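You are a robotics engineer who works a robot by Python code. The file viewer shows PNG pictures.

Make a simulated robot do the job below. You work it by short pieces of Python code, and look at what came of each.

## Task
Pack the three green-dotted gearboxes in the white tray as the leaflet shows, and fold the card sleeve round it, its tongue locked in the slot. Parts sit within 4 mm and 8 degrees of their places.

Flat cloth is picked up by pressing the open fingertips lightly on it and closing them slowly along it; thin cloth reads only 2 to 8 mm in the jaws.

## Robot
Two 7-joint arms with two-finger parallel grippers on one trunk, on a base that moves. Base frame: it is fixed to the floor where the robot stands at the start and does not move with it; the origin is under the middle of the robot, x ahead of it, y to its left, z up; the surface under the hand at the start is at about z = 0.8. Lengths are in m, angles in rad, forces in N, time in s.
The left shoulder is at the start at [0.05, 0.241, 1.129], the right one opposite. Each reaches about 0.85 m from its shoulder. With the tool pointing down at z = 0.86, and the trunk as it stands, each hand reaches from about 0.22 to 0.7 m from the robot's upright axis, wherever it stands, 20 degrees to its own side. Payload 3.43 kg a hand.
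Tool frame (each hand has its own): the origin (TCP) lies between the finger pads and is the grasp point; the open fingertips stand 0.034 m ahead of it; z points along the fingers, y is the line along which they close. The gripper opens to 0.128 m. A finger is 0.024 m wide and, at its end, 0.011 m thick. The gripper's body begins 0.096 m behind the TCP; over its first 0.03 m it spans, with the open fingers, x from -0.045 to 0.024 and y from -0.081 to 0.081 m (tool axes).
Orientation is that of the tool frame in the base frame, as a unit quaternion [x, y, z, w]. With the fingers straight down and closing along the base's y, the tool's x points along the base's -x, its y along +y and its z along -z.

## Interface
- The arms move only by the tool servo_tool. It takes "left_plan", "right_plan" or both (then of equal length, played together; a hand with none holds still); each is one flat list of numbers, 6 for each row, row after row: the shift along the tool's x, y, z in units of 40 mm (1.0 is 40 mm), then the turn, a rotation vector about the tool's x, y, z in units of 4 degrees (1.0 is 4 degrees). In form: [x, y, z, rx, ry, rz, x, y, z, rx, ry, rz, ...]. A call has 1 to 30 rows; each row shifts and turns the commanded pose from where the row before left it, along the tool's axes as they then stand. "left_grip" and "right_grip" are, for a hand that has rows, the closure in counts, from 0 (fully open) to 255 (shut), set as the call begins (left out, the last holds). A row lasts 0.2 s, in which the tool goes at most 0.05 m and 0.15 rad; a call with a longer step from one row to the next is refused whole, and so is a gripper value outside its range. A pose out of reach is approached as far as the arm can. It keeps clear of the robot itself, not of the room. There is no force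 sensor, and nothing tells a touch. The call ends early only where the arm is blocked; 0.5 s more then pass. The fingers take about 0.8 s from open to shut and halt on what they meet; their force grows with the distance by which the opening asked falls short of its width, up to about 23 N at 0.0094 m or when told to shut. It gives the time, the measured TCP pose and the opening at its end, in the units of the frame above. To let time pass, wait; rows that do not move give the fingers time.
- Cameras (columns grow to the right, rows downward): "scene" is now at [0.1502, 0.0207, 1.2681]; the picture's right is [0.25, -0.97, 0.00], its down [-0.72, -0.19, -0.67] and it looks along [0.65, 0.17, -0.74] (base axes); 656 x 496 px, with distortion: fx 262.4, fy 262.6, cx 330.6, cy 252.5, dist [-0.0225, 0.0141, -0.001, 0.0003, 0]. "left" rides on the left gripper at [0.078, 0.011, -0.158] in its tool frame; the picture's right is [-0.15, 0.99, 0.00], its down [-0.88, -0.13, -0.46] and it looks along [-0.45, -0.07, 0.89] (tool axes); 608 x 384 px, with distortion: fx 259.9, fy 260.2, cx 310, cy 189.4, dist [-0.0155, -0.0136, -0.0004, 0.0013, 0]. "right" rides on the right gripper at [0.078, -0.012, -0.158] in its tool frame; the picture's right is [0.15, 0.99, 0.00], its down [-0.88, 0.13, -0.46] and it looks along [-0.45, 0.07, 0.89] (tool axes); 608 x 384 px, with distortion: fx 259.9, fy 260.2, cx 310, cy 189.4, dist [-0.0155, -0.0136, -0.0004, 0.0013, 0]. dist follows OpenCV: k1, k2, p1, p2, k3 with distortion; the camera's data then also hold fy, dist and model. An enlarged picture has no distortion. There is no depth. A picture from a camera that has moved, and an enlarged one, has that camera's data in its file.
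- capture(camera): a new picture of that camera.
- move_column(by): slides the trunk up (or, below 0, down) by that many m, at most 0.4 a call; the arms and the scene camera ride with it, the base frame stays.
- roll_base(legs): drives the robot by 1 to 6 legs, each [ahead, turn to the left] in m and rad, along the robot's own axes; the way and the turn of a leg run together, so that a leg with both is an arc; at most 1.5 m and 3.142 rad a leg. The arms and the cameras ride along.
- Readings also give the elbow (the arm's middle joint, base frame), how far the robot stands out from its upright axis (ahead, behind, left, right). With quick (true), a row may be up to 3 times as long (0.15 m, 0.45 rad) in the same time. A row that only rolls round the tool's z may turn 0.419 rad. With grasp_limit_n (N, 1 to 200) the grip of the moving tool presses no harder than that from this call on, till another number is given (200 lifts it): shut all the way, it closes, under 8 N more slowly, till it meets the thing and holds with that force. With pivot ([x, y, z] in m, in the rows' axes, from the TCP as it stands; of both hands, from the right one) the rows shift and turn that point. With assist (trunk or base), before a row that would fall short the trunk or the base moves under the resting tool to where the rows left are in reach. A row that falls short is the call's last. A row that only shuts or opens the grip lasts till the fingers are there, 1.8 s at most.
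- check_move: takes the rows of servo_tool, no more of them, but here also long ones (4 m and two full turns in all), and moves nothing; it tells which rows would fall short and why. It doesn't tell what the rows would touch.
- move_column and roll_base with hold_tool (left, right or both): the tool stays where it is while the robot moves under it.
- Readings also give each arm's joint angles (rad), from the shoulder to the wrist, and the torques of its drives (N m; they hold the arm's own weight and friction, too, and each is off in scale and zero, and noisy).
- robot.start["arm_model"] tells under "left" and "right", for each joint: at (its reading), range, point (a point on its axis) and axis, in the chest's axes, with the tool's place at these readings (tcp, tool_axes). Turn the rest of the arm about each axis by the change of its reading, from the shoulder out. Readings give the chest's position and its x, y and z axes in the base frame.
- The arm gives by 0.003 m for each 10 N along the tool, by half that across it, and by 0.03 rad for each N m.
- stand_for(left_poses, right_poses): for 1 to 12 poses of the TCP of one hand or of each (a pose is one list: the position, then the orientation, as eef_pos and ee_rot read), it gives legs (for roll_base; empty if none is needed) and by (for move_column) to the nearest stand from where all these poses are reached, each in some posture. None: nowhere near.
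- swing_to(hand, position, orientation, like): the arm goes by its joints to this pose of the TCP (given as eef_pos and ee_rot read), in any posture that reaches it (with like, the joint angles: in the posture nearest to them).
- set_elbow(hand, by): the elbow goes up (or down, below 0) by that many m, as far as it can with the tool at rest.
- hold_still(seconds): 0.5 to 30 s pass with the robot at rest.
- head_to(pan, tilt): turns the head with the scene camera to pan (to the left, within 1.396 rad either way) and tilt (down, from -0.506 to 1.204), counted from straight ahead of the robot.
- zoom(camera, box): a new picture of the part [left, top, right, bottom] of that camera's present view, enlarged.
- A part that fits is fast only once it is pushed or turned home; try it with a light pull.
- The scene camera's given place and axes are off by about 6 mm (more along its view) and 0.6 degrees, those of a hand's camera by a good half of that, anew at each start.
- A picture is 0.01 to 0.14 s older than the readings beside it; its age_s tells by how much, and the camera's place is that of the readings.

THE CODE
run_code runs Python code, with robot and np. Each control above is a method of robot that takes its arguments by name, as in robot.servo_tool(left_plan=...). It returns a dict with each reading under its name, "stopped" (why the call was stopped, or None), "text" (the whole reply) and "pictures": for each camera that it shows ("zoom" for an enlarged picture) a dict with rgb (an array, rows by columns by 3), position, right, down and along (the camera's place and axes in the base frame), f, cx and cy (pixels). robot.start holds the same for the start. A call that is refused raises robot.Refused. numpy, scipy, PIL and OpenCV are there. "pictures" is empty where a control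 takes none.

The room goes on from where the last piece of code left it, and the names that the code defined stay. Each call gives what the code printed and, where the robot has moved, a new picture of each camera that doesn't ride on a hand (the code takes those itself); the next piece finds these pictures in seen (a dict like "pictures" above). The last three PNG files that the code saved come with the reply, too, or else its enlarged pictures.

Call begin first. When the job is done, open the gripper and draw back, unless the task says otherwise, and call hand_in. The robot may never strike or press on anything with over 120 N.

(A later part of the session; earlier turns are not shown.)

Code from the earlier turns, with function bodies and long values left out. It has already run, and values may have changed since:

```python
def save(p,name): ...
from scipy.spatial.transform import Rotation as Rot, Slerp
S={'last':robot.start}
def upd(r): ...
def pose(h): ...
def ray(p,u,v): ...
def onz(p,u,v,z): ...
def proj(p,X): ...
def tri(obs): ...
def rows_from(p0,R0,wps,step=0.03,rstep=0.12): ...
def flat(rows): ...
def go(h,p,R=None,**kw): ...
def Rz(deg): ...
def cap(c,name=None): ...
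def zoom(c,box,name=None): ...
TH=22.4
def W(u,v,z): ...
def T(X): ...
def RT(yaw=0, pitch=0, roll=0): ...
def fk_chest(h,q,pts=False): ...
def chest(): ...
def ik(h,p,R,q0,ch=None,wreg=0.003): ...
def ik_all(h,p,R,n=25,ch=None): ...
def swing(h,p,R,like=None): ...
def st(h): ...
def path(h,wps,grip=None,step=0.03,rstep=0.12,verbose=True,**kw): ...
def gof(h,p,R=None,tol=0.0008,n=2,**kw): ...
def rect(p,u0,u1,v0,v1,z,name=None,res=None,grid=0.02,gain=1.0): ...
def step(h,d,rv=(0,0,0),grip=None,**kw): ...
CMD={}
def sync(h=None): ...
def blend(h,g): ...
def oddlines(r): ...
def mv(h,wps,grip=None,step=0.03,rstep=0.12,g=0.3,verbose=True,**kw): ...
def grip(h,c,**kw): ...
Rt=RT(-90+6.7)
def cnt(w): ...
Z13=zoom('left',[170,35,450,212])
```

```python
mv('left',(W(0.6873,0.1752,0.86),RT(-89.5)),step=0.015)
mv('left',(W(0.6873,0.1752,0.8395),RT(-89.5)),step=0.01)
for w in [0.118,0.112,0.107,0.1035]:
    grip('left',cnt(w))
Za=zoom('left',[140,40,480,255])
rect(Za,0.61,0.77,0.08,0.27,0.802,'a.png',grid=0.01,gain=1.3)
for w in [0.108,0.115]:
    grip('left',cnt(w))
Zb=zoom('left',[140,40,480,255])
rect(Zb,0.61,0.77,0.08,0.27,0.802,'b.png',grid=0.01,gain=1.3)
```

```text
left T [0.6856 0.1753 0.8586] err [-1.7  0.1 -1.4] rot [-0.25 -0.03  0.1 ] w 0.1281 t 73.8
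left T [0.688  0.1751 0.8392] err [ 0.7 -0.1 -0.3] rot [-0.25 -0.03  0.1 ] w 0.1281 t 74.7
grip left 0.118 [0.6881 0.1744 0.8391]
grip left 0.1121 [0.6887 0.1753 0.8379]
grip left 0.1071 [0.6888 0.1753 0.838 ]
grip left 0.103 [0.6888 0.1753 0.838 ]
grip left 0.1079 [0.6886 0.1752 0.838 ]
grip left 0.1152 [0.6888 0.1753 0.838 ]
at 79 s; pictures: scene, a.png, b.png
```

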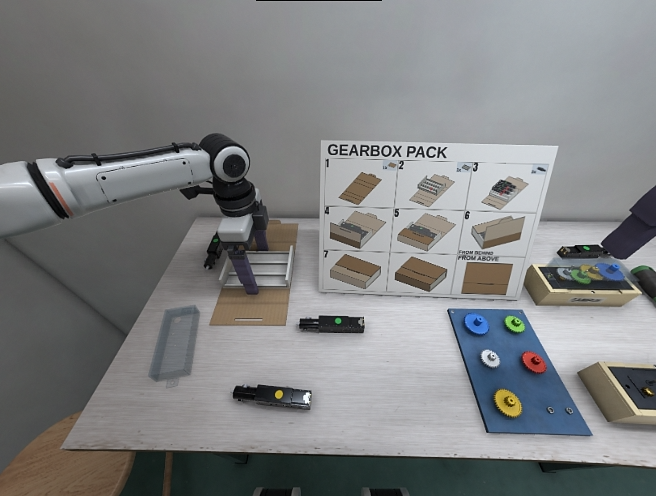

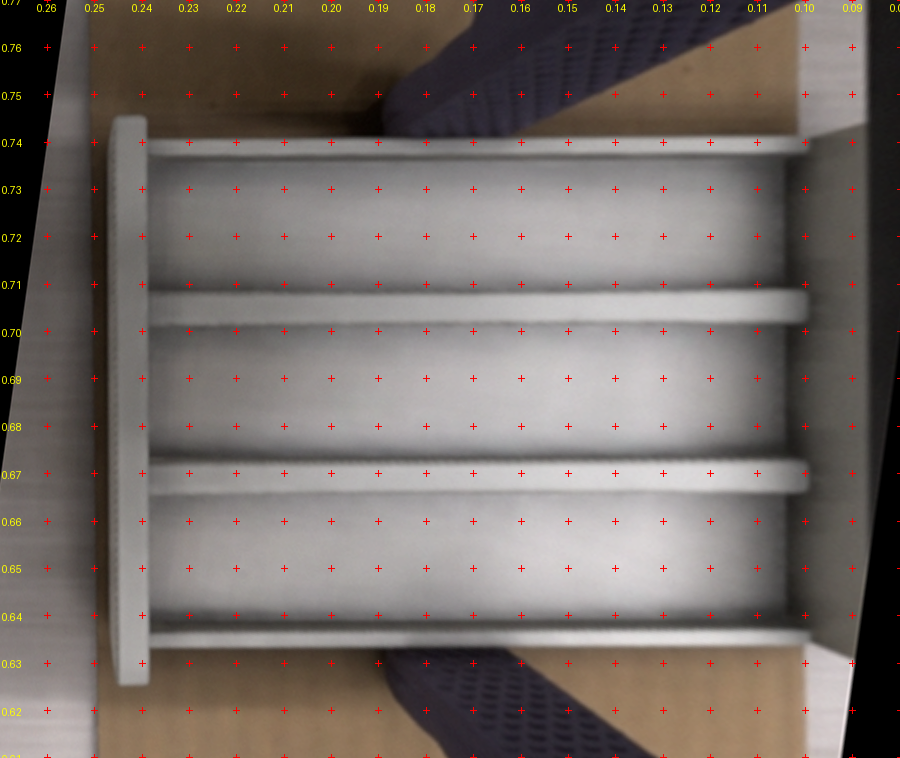

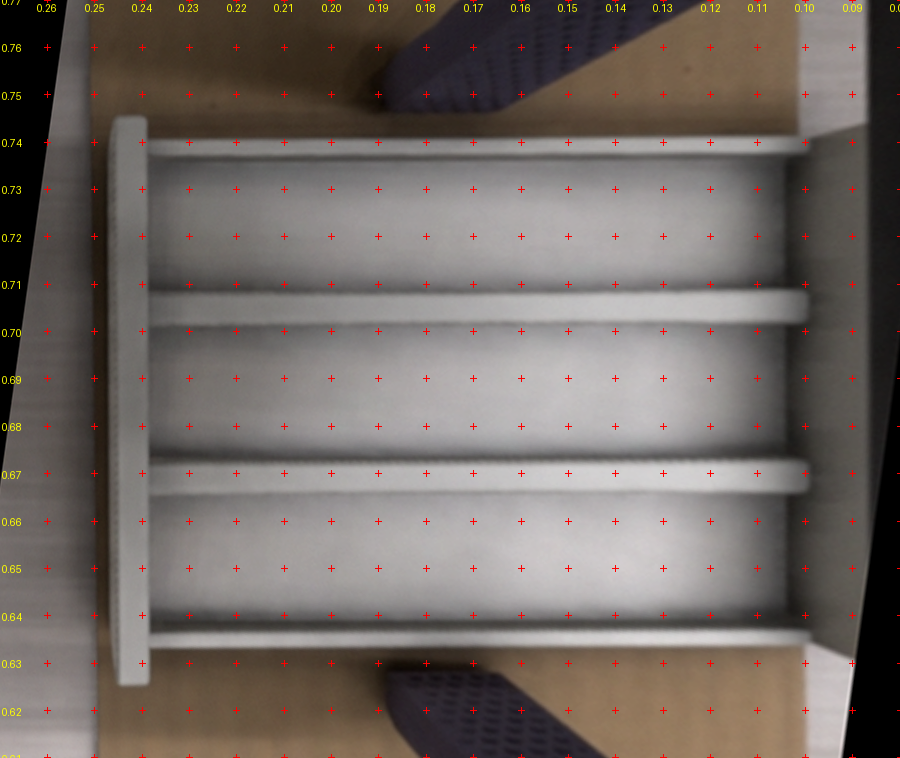

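```python
mv('left',(W(0.6873,0.1752,0.90),RT(-89.5)),step=0.015,grip=0)
Z13=zoom('left',[160,35,460,224])
rect(Z13,0.59,0.79,0.08,0.27,0.802,'a.png',grid=0.01,gain=1.3)
mv('left',[(W(0.56,0.16,0.91),RT(-90)),(W(0.543,0.005,0.895),RT(-90))],g=0.5)
Z15=zoom('left',[190,30,430,200])
rect(Z15,0.50,0.59,-0.08,0.10,0.828,'b.png',grid=0.01,gain=1.5)
```

```text
left T [0.6864 0.1749 0.9   ] err [-0.9 -0.3  0. ] rot [-0.06  0.09 -0.06] w 0.1279 t 80.3
left T [0.5404 0.006  0.893 ] err [-2.6  1.  -2. ] rot [ 0.22 -0.13  0.03] w 0.1279 t 82.9
at 83 s; pictures: scene, a.png, b.png
```

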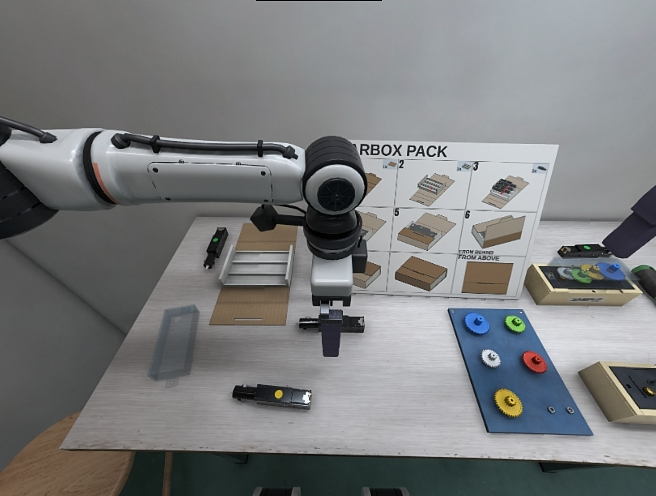

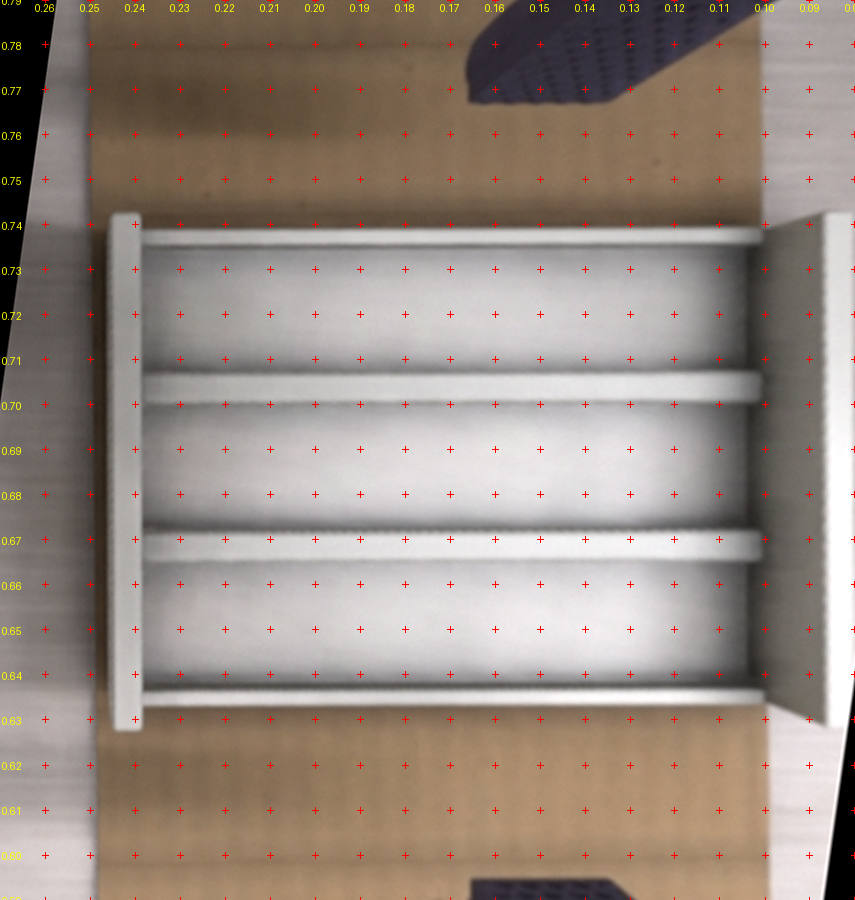

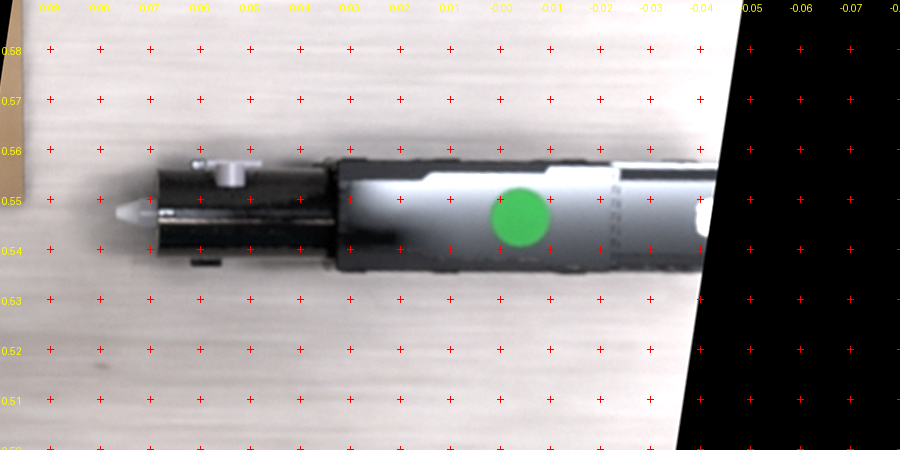

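```python
Z15=zoom('left',[170,40,470,230])
rect(Z15,0.52,0.575,-0.07,0.09,0.824,'b.png',grid=0.01,gain=1.3)
mv('left',(W(0.5468,0.008,0.875),RT(-90)),grip=cnt(0.05),g=0.4)
mv('left',(W(0.5468,0.008,0.848),RT(-90)),step=0.012)
grip('left',255,grasp_limit_n=18)
Z16=zoom('left',[170,40,470,230],'c.png')
rect(Z16,0.52,0.575,-0.07,0.09,0.815,'a.png',grid=0.01,gain=1.3)
```

```text
left T [0.5474 0.0092 0.8753] err [0.6 1.2 0.3] rot [ 0.22 -0.13  0.03] w 0.1038 t 84.0
left T [0.5464 0.0084 0.8468] err [-0.4  0.4 -1.2] rot [-0.06  0.1   0.03] w 0.0618 t 85.3
grip left 0.0216 [0.5465 0.0081 0.8467]
at 87 s; pictures: scene, b.png, c.png, a.png
```

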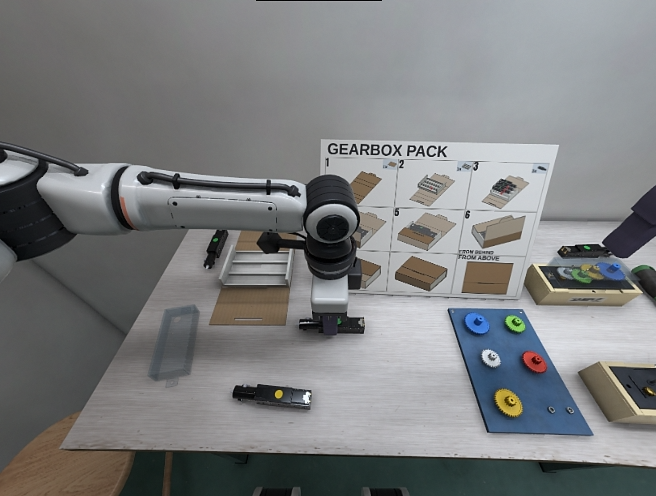

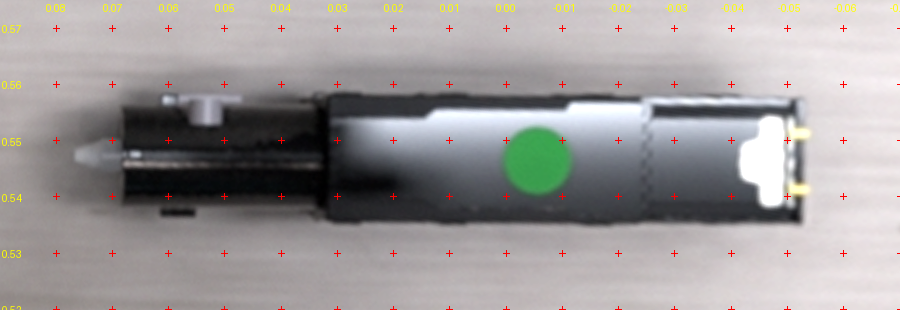

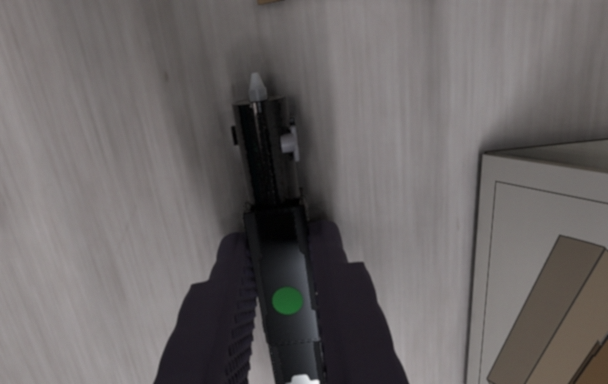

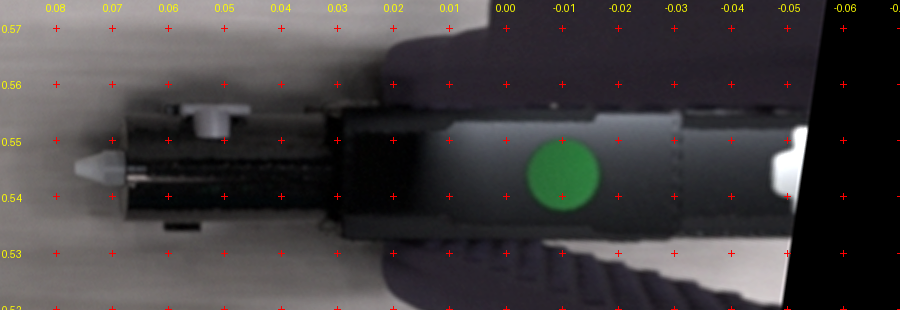

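```python
mv('left',(W(0.5468,0.008,0.91),RT(-90)),step=0.015)
mv('left',(W(0.54,0.19,0.92),RT(-60)))
mv('left',(W(0.56,0.19,0.92),RT(90)),rstep=0.14); st('left')
mv('left',(W(0.6867,0.176,0.90),RT(90.2)),g=0.5)
mv('left',(W(0.6867,0.176,0.888),RT(90.2)),g=0.4); st('left')
Z17=zoom('left',[170,40,470,230],'c.png')
rect(Z17,0.62,0.75,0.08,0.26,0.835,'a.png',grid=0.01,gain=1.3)
```

```text
left T [0.5471 0.0065 0.9101] err [ 0.3 -1.5  0.1] rot [0.   0.   0.03] w 0.0216 t 88.5
left T [0.5431 0.188  0.9189] err [ 3.1 -2.  -1.1] rot [0.15 0.17 0.04] w 0.0216 t 90.4
left T [0.5602 0.1896 0.9199] err [ 0.2 -0.4 -0.1] rot [-0.1  -0.06 -0.38] w 0.0216 t 94.5
left T [0.5602 0.1896 0.9199] w 0.0216 q [1.806, 0.784, -1.759, 1.941, 1.719, -1.491, 2.688] tq [12.1, -0.86, 6.15, -1.0, -0.04, -0.06, 0.01]
left T [0.6857 0.1759 0.9009] err [-1.  -0.1  0.9] rot [ 0.    0.   -0.17] w 0.0216 t 96.0
left T [0.6898 0.1751 0.8887] err [ 3.1 -0.9  0.7] rot [-0.1  -0.06 -0.17] w 0.0216 t 96.6
left T [0.6898 0.1751 0.8887] w 0.0216 q [1.681, 0.49, -1.758, 1.326, 1.698, -1.463, 2.379] tq [15.78, 0.3, 6.07, -0.76, -0.05, 0.07, 0.02]
at 97 s; pictures: scene, c.png, a.png
```

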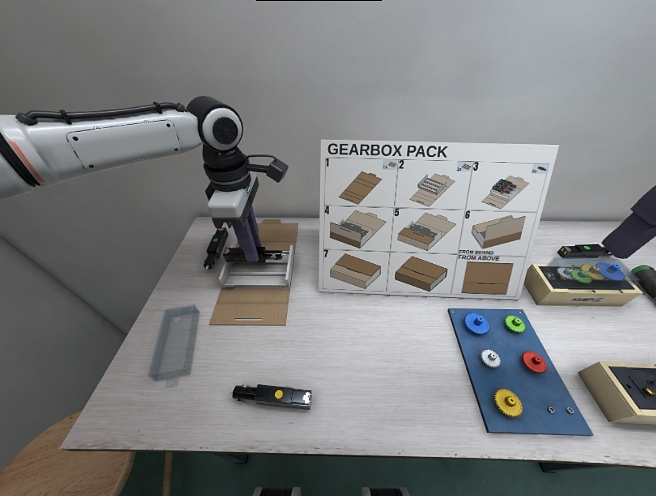

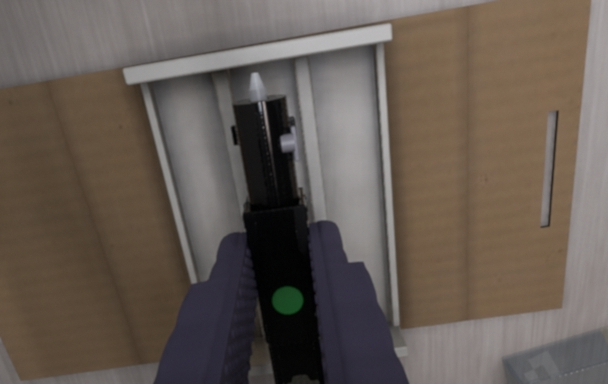

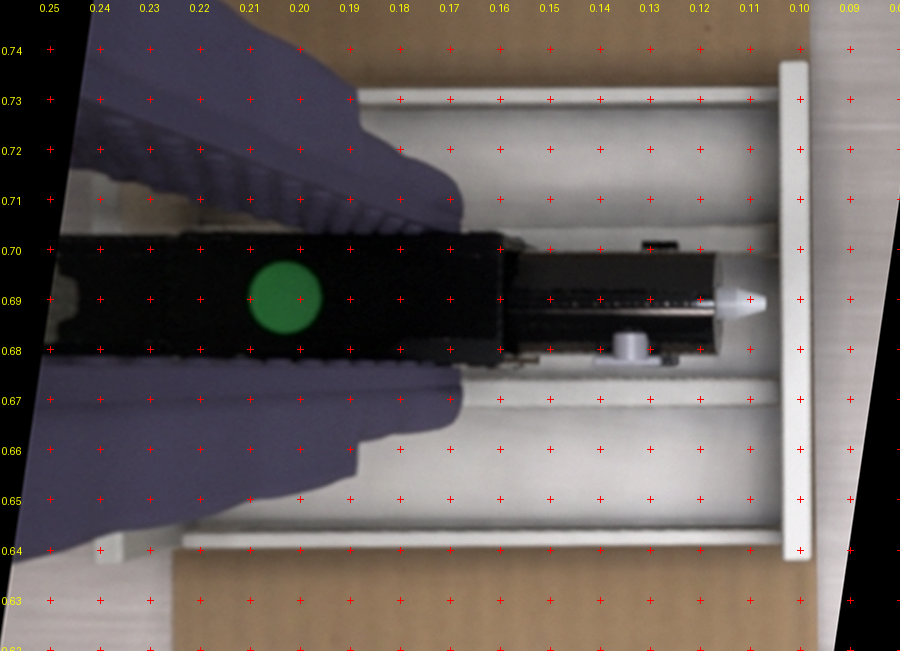

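```python
def rel(h,d,rv=None,**kw):
    p,R=CMD[h]
    R1=R if rv is None else Rot.from_rotvec(Rz(TH).apply(np.radians(rv)))*R
    kw.setdefault('g',0)
    return mv(h,(p+Rz(TH).apply(d),R1),**kw)
print(T(CMD['left'][0]))
rel('left',(0,-0.0005,-0.006),step=0.003)
rel('left',(0,0,-0.016),step=0.003); st('left')
Z17=zoom('left',[170,40,470,230])
rect(Z17,0.62,0.75,0.08,0.26,0.835,'a.png',grid=0.01,gain=1.3)
Z14=zoom('scene',[200,225,310,307],'c.png')
```

```text
[0.6879 0.1756 0.8883]
left T [0.6876 0.174  0.8825] err [-0.3 -1.1  0.2] rot [ 0.04  0.03 -0.1 ] w 0.0216 t 97.4
left T [0.6872 0.1752 0.8655] err [-0.7  0.1 -0.8] rot [-0.06 -0.04 -0.1 ] w 0.0216 t 99.0
left T [0.6872 0.1752 0.8655] w 0.0216 q [1.639, 0.492, -1.766, 1.326, 1.67, -1.426, 2.381] tq [15.39, -0.25, 5.93, -0.66, -0.11, 0.04, 0.04]
at 99 s; pictures: scene, a.png, c.png
```

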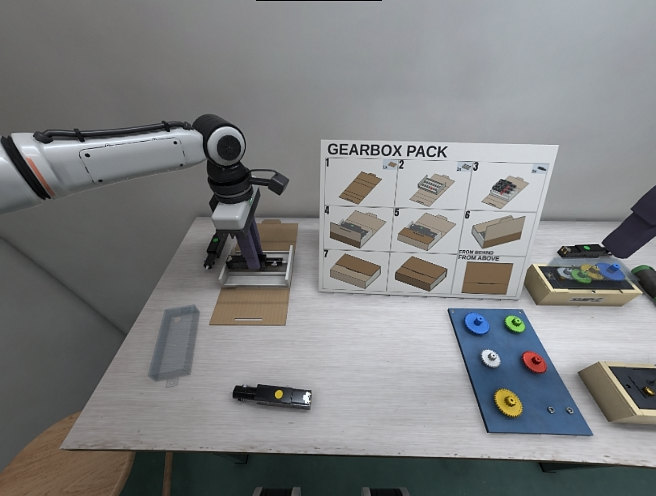

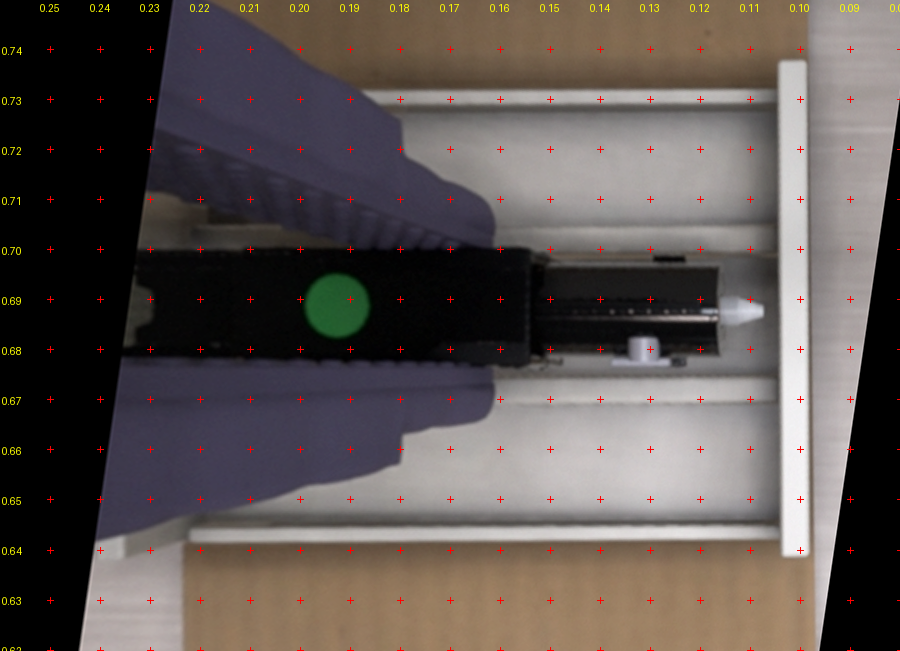

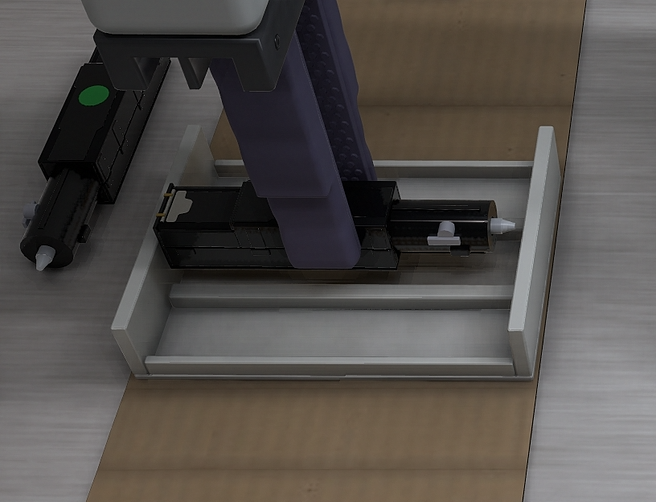

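```python
rel('left',(0,-0.0012,-0.008),step=0.003)
for i in range(4):
    rel('left',(0,0,-0.002)); print(S['last']['left_joint torques'])
print(T(CMD['left'][0]))
grip('left',cnt(0.025)); grip('left',cnt(0.034))
rel('left',(0,0,0.05),step=0.012)
Z17=zoom('left',[170,40,470,230])
rect(Z17,0.62,0.75,0.08,0.26,0.83,'a.png',grid=0.01,gain=1.3)
Z14=zoom('scene',[200,225,310,307],'c.png')
```

```text
left T [0.6872 0.1732 0.8556] err [-0.7 -0.7 -2.7] rot [ 0.04  0.03 -0.1 ] w 0.0216 t 99.9
left T [0.6876 0.1736 0.8541] err [-0.3 -0.4 -2.2] rot [-0.06 -0.04 -0.1 ] w 0.0216 t 100.6
[15.33, 0.46, 5.98, -1.16, -0.06, -0.03, 0.01]
left T [0.6872 0.1745 0.8519] err [-0.8  0.6 -2.4] rot [ 0.1  -0.07 -0.1 ] w 0.0216 t 101.2
[15.22, -0.18, 5.19, -0.74, -0.08, -0.12, 0.03]
left T [0.6873 0.1743 0.8518] err [-0.7  0.3 -0.5] rot [ 0.1  -0.07 -0.1 ] w 0.0216 t 101.5
[12.97, -0.76, 5.28, -1.02, 0.02, 0.28, -0.02]
left T [0.6873 0.1741 0.8518] err [-0.6  0.2  1.5] rot [ 0.2  -0.01 -0.1 ] w 0.0216 t 101.9
[11.51, -1.22, 4.61, -0.57, 0.07, 0.56, -0.05]
[0.6879 0.1739 0.8503]
grip left 0.0251 [0.6869 0.1729 0.8476]
grip left 0.0339 [0.6867 0.173  0.8479]
left T [0.6871 0.1742 0.8996] err [-0.8  0.3 -0.7] rot [ 0.23  0.15 -0.1 ] w 0.0339 t 105.0
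at 105 s; pictures: scene, a.png, c.png
```

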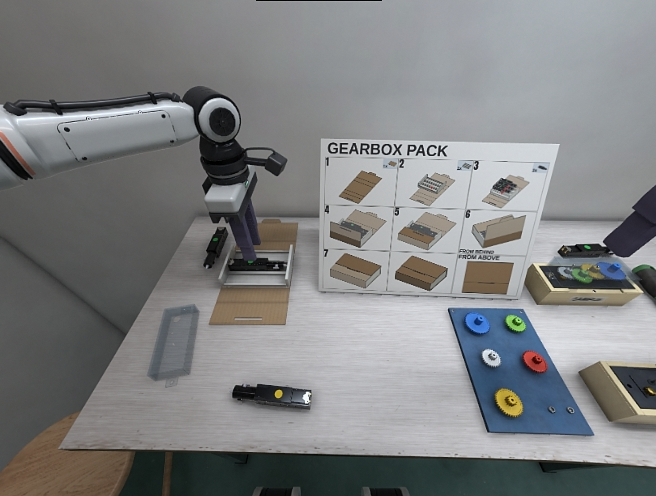

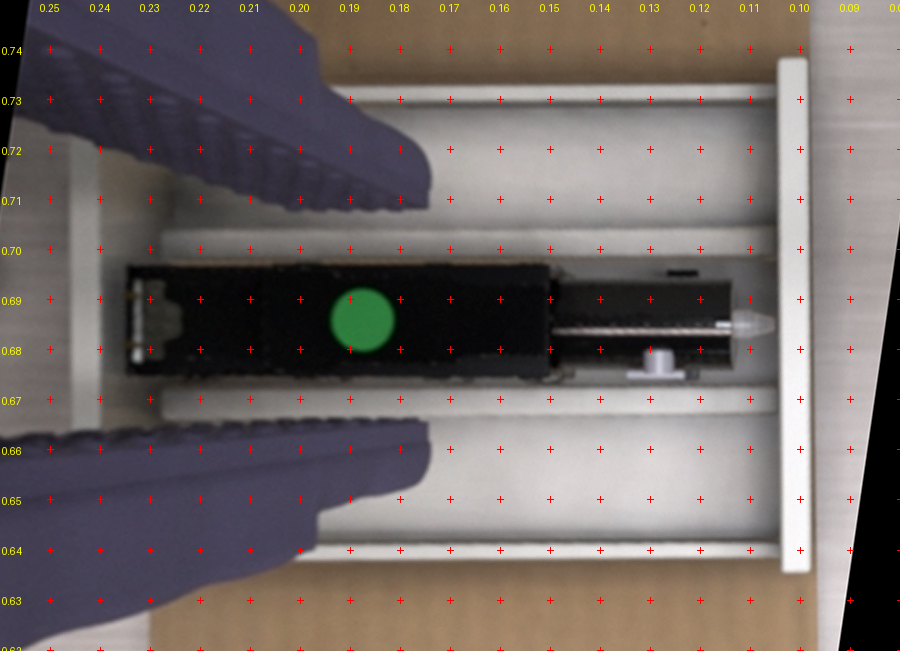

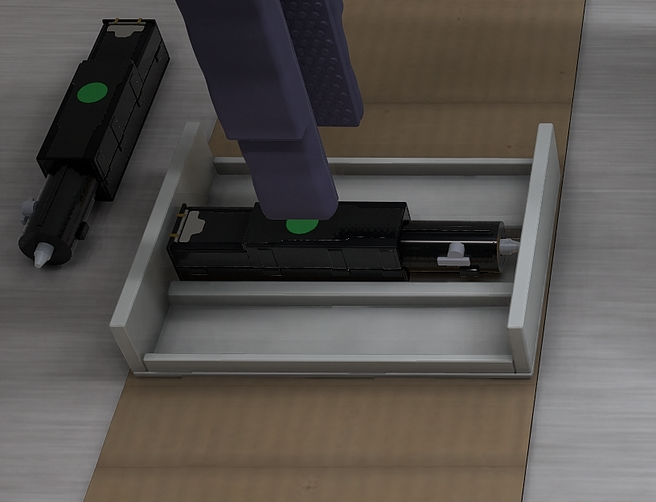

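```python
mv('left',(W(0.68,0.24,0.92),RT(45)),grip=cnt(0.06))
mv('left',(W(0.755,0.308,0.895),RT(0)),g=0.5); st('left')
Z18=zoom('left',[170,40,470,230],'c.png')
rect(Z18,0.67,0.85,0.26,0.36,0.824,'a.png',grid=0.01,gain=1.5)
```

```text
left T [0.6774 0.2407 0.9196] err [-2.6  0.7 -0.4] rot [-0.25  0.07  0.01] w 0.0601 t 106.8
left T [0.757  0.3098 0.893 ] err [ 2.   1.8 -2. ] rot [-0.34  0.07 -0.25] w 0.0601 t 108.6
left T [0.757  0.3098 0.893 ] w 0.0601 q [1.635, 0.517, -1.696, 0.846, 1.679, -1.536, 0.309] tq [17.21, 0.51, 4.25, -0.63, -0.13, 0.03, 0.06]
at 109 s; pictures: scene, c.png, a.png
```

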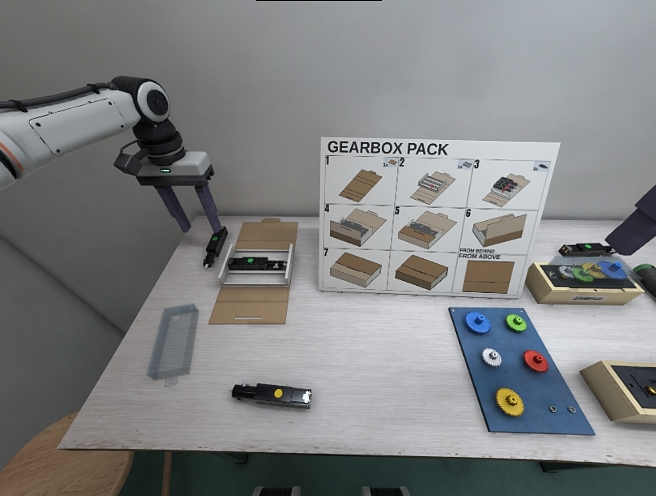

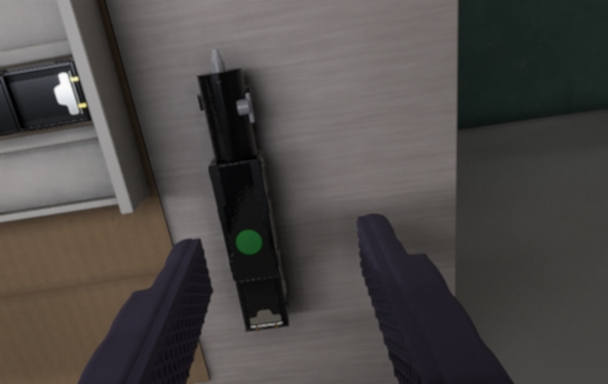

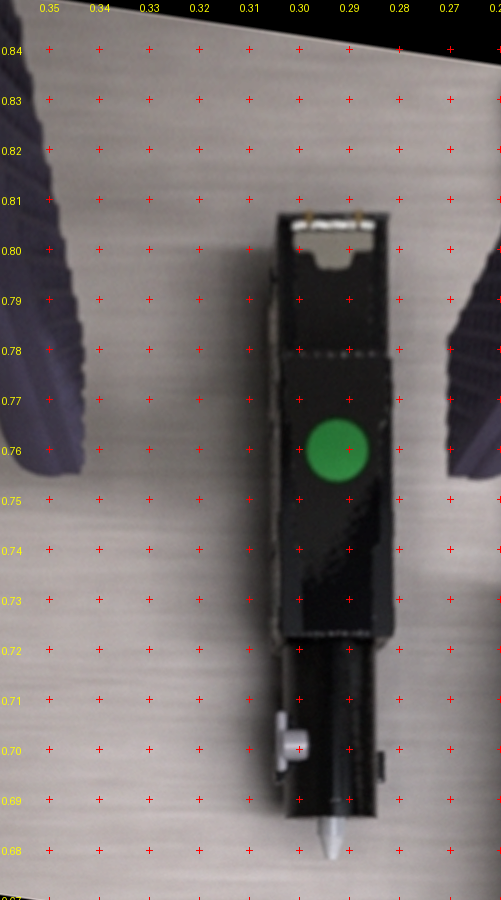

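```python
mv('left',(W(0.7466,0.2932,0.875),RT(0)),grip=cnt(0.042),g=0.4)
mv('left',(W(0.7466,0.2932,0.849),RT(0)),step=0.01)
grip('left',255,grasp_limit_n=18)
mv('left',(W(0.7466,0.2932,0.905),RT(0)),step=0.015)
mv('left',(W(0.722,0.20,0.905),RT(90.2)),g=0.4)
mv('left',(W(0.722,0.1745,0.888),RT(90.2)),step=0.01,g=0.4); st('left')
Z17=zoom('left',[170,40,470,230],'c.png')
rect(Z17,0.63,0.76,0.08,0.26,0.835,'a.png',grid=0.01,gain=1.3)
```

```text
left T [0.7464 0.2918 0.8757] err [-0.2 -1.4  0.7] rot [ 0.54 -0.22  0.44] w 0.0436 t 109.5
left T [0.7465 0.2917 0.8504] err [-0.1 -1.5  1.4] rot [ 0.    0.   -0.14] w 0.0421 t 110.6
grip left 0.0223 [0.7465 0.292  0.8505]
left T [0.7478 0.2938 0.9045] err [ 1.2  0.6 -0.5] rot [ 0.    0.   -0.14] w 0.0223 t 113.0
left T [0.72   0.1993 0.9047] err [-2.  -0.7 -0.3] rot [ 0.06 -0.1   0.24] w 0.0222 t 116.3
left T [0.722  0.1744 0.8881] err [ 0.  -0.1  0.1] rot [ 0.06 -0.1   0.24] w 0.0222 t 117.6
left T [0.722  0.1744 0.8881] w 0.0222 q [1.634, 0.403, -1.717, 1.122, 1.676, -1.487, 2.272] tq [16.14, 0.61, 5.54, -0.69, -0.08, 0.06, 0.0]
at 118 s; pictures: scene, c.png, a.png
```

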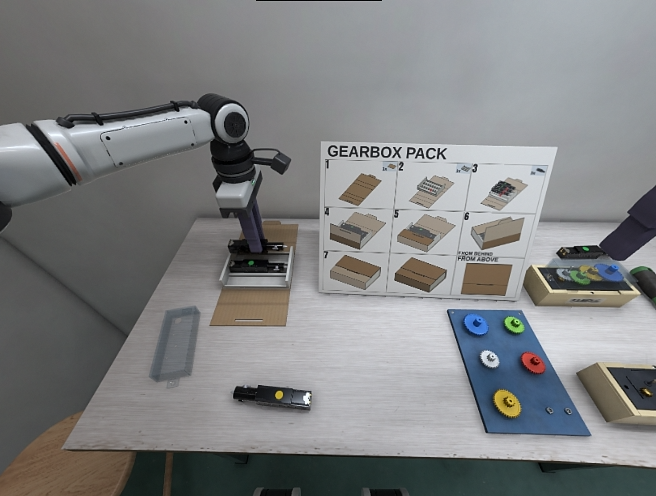

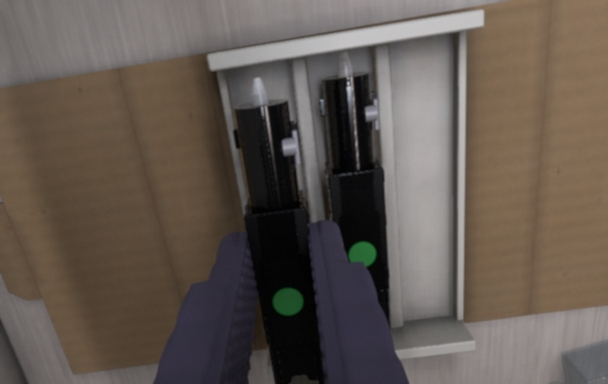

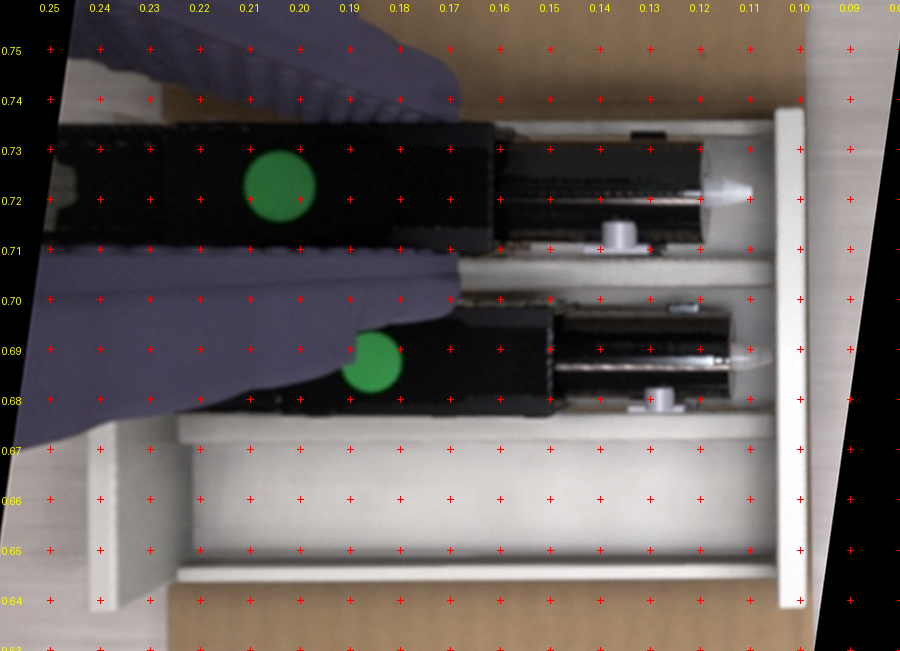

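```python
rel('left',(0.0025,-0.0016,-0.003),step=0.003)
rel('left',(0,0,-0.018),step=0.003); print(S['last']['left_joint torques'])
Z17=zoom('left',[170,40,470,230])
rect(Z17,0.66,0.76,0.08,0.26,0.83,'a.png',grid=0.01,gain=1.5)
Z14=zoom('scene',[200,215,310,297],'c.png')
```

```text
left T [0.7236 0.1742 0.8847] err [-0.9  1.3 -0.3] rot [0.07 0.1  0.05] w 0.0222 t 118.3
left T [0.7239 0.175  0.8668] err [-0.6  2.2 -0.2] rot [0.07 0.1  0.05] w 0.0222 t 119.8
[16.79, -0.07, 5.33, -0.34, -0.09, 0.03, 0.07]
at 120 s; pictures: scene, a.png, c.png
```

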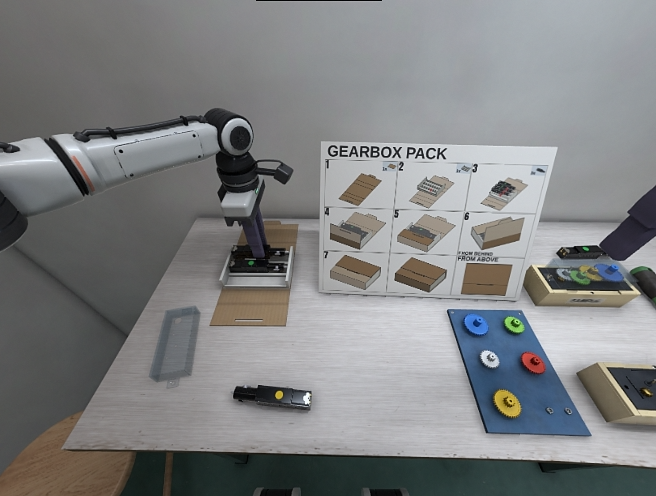

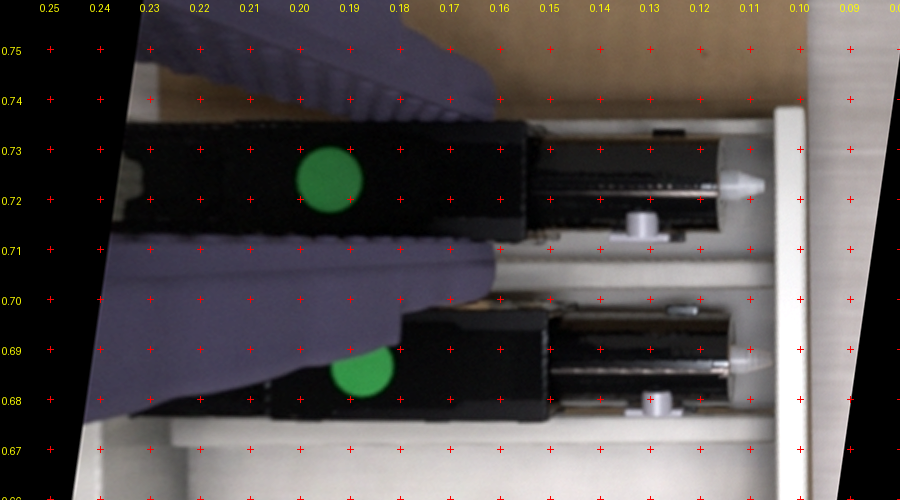

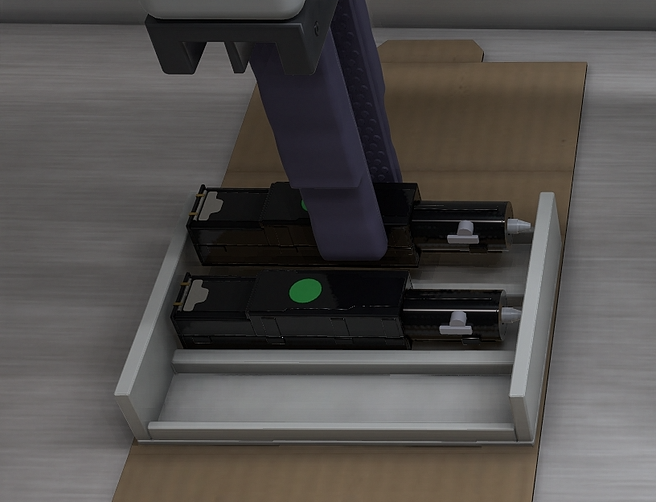

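```python
rel('left',(0,-0.0005,-0.008),step=0.003); print(S['last']['left_joint torques'])
for i in range(2):
    rel('left',(0,0,-0.0022)); print(S['last']['left_joint torques'])
grip('left',cnt(0.026))
rel('left',(0,0,0.05),step=0.008)
Z17=zoom('left',[170,40,470,230])
rect(Z17,0.62,0.76,0.08,0.26,0.83,'a.png',grid=0.01,gain=1.5)
Z14=zoom('scene',[200,215,310,297],'c.png')
```

```text
left T [0.7236 0.1744 0.8643] err [-1.   2.1  5.3] rot [ 0.01 -0.22  0.15] w 0.0222 t 120.6
[11.9, -0.22, 3.48, -1.12, -0.24, 0.52, -0.04]
left T [0.7236 0.1743 0.8642] err [-0.9  1.9  7.4] rot [ 0.07 -0.31  0.15] w 0.0222 t 121.0
[10.32, -0.37, 3.03, -0.97, -0.31, 0.82, -0.02]
left T [0.7238 0.1741 0.864 ] err [-0.7  1.8  9.4] rot [ 0.14 -0.41  0.15] w 0.0223 t 121.5
[8.69, -0.65, 2.1, -0.98, -0.35, 0.98, 0.01]
grip left 0.0292 [0.7245 0.1728 0.8544]
left T [0.7229 0.1738 0.9039] err [-1.7  1.4 -0.7] rot [-0.03  0.04  0.15] w 0.0261 t 124.3
at 124 s; pictures: scene, a.png, c.png
```

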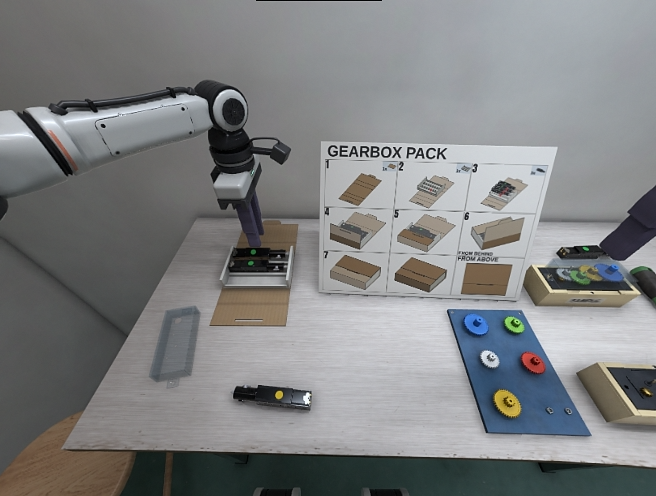

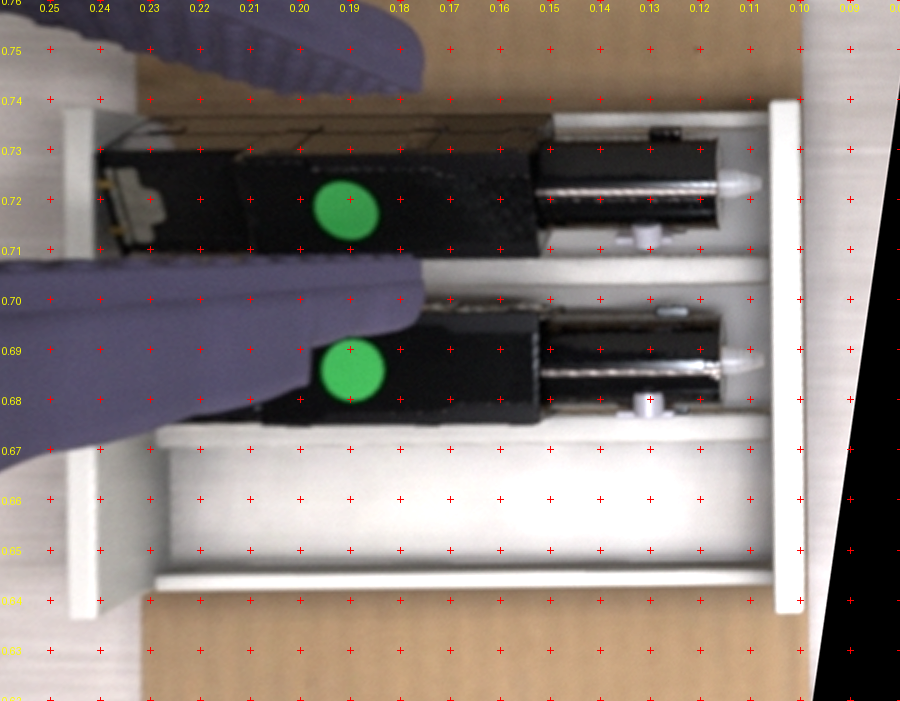

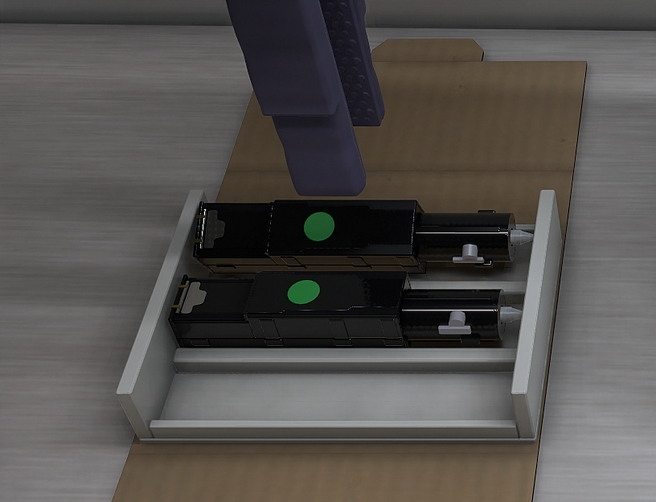

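```python
grip('left',255,grasp_limit_n=200)
mv('left',(W(0.757,0.185,0.89),RT(90.2)),g=0.3)
mv('left',(W(0.757,0.185,0.8505),RT(90.2)),step=0.008,g=0.2); print(S['last']['left_joint torques'])
mv('left',(W(0.749,0.185,0.8505),RT(90.2)),step=0.002,g=0); print(S['last']['left_joint torques'])
Z17=zoom('left',[170,40,470,230])
rect(Z17,0.66,0.77,0.08,0.26,0.82,'a.png',grid=0.01,gain=1.5)
mv('left',(W(0.746,0.185,0.8505),RT(90.2)),step=0.001,g=0); print(S['last']['left_joint torques'])
Z17=zoom('left',[170,40,470,230])
rect(Z17,0.66,0.77,0.08,0.26,0.82,'b.png',grid=0.01,gain=1.5)
Z14=zoom('scene',[200,215,310,297],'c.png')
```

```text
grip left 0.0002 [0.7228 0.1737 0.9039]
left T [0.7552 0.1856 0.8885] err [-1.8  0.6 -1.5] rot [-0.03  0.25  0.08] w 0.0002 t 125.9
left T [0.7561 0.1847 0.8508] err [-0.9 -0.3  0.3] rot [0.   0.   0.24] w 0.0002 t 127.2
[16.85, 0.45, 4.45, -0.72, -0.06, 0.03, 0.07]
left T [0.7491 0.1842 0.8492] err [ 0.1 -0.8 -1.3] rot [ 0.16 -0.03 -0.43] w 0.0002 t 128.3
[17.45, 0.44, 4.94, -0.9, 0.0, -0.06, 0.0]
left T [0.7464 0.1845 0.851 ] err [ 0.4 -0.5  0.5] rot [ 0.16 -0.03 -0.43] w 0.0002 t 129.3
[17.58, 0.61, 4.73, -0.48, -0.06, 0.0, 0.01]
at 129 s; pictures: scene, a.png, b.png, c.png
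```

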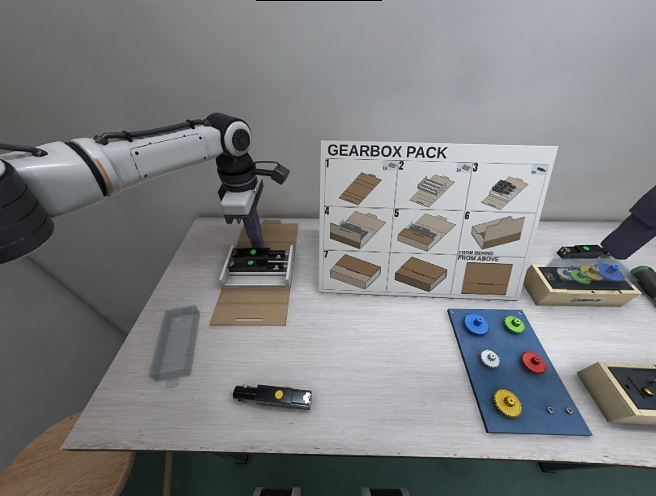

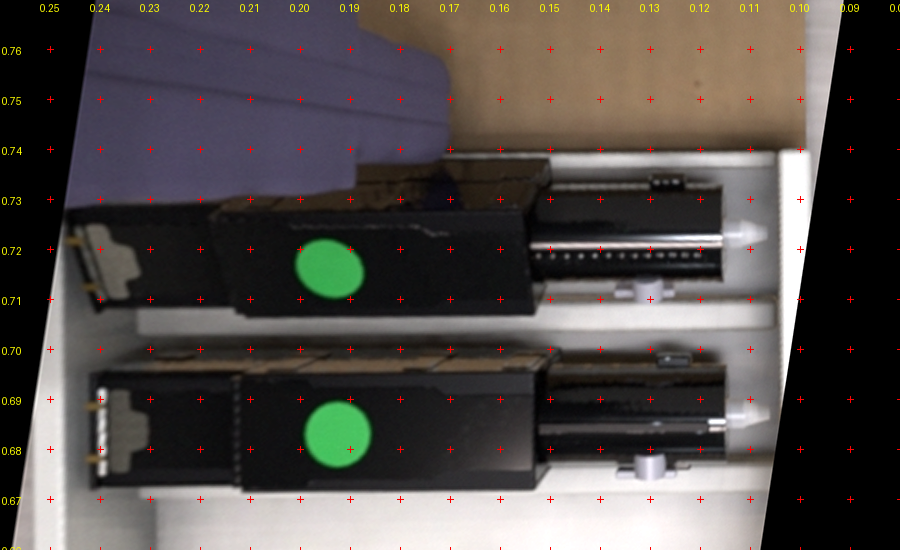

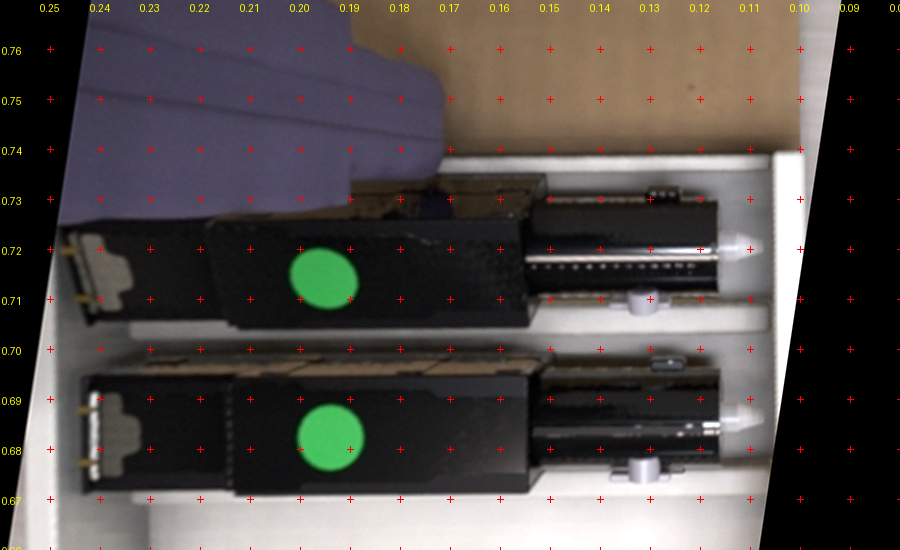

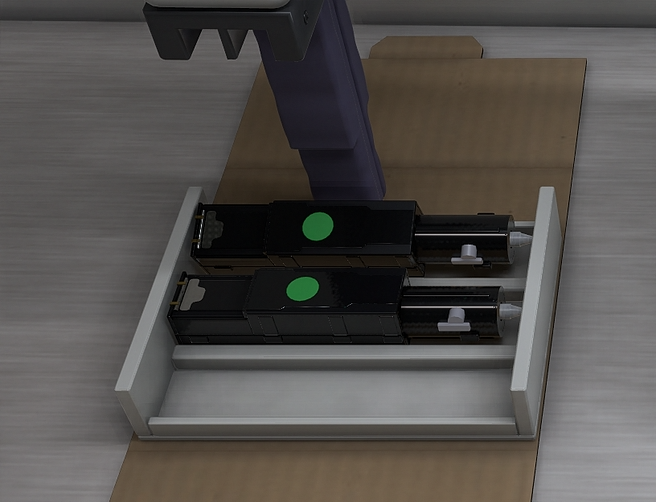

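```python
mv('left',(W(0.755,0.185,0.8505),RT(90.2)),step=0.003,g=0)
mv('left',(W(0.755,0.178,0.89),RT(90.2)),step=0.01)
Z17=zoom('left',[170,40,470,230])
rect(Z17,0.63,0.77,0.08,0.26,0.82,'a.png',grid=0.01,gain=1.5)
Z14=zoom('scene',[200,215,310,297],'c.png')
```

```text
left T [0.7543 0.1838 0.8498] err [-0.7 -1.2 -0.7] rot [ 0.13  0.22 -0.27] w 0.0002 t 130.3
left T [0.7552 0.1779 0.8892] err [ 0.2 -0.1 -0.8] rot [ 0.1   0.06 -0.27] w 0.0002 t 131.8
at 132 s; pictures: scene, a.png, c.png
```

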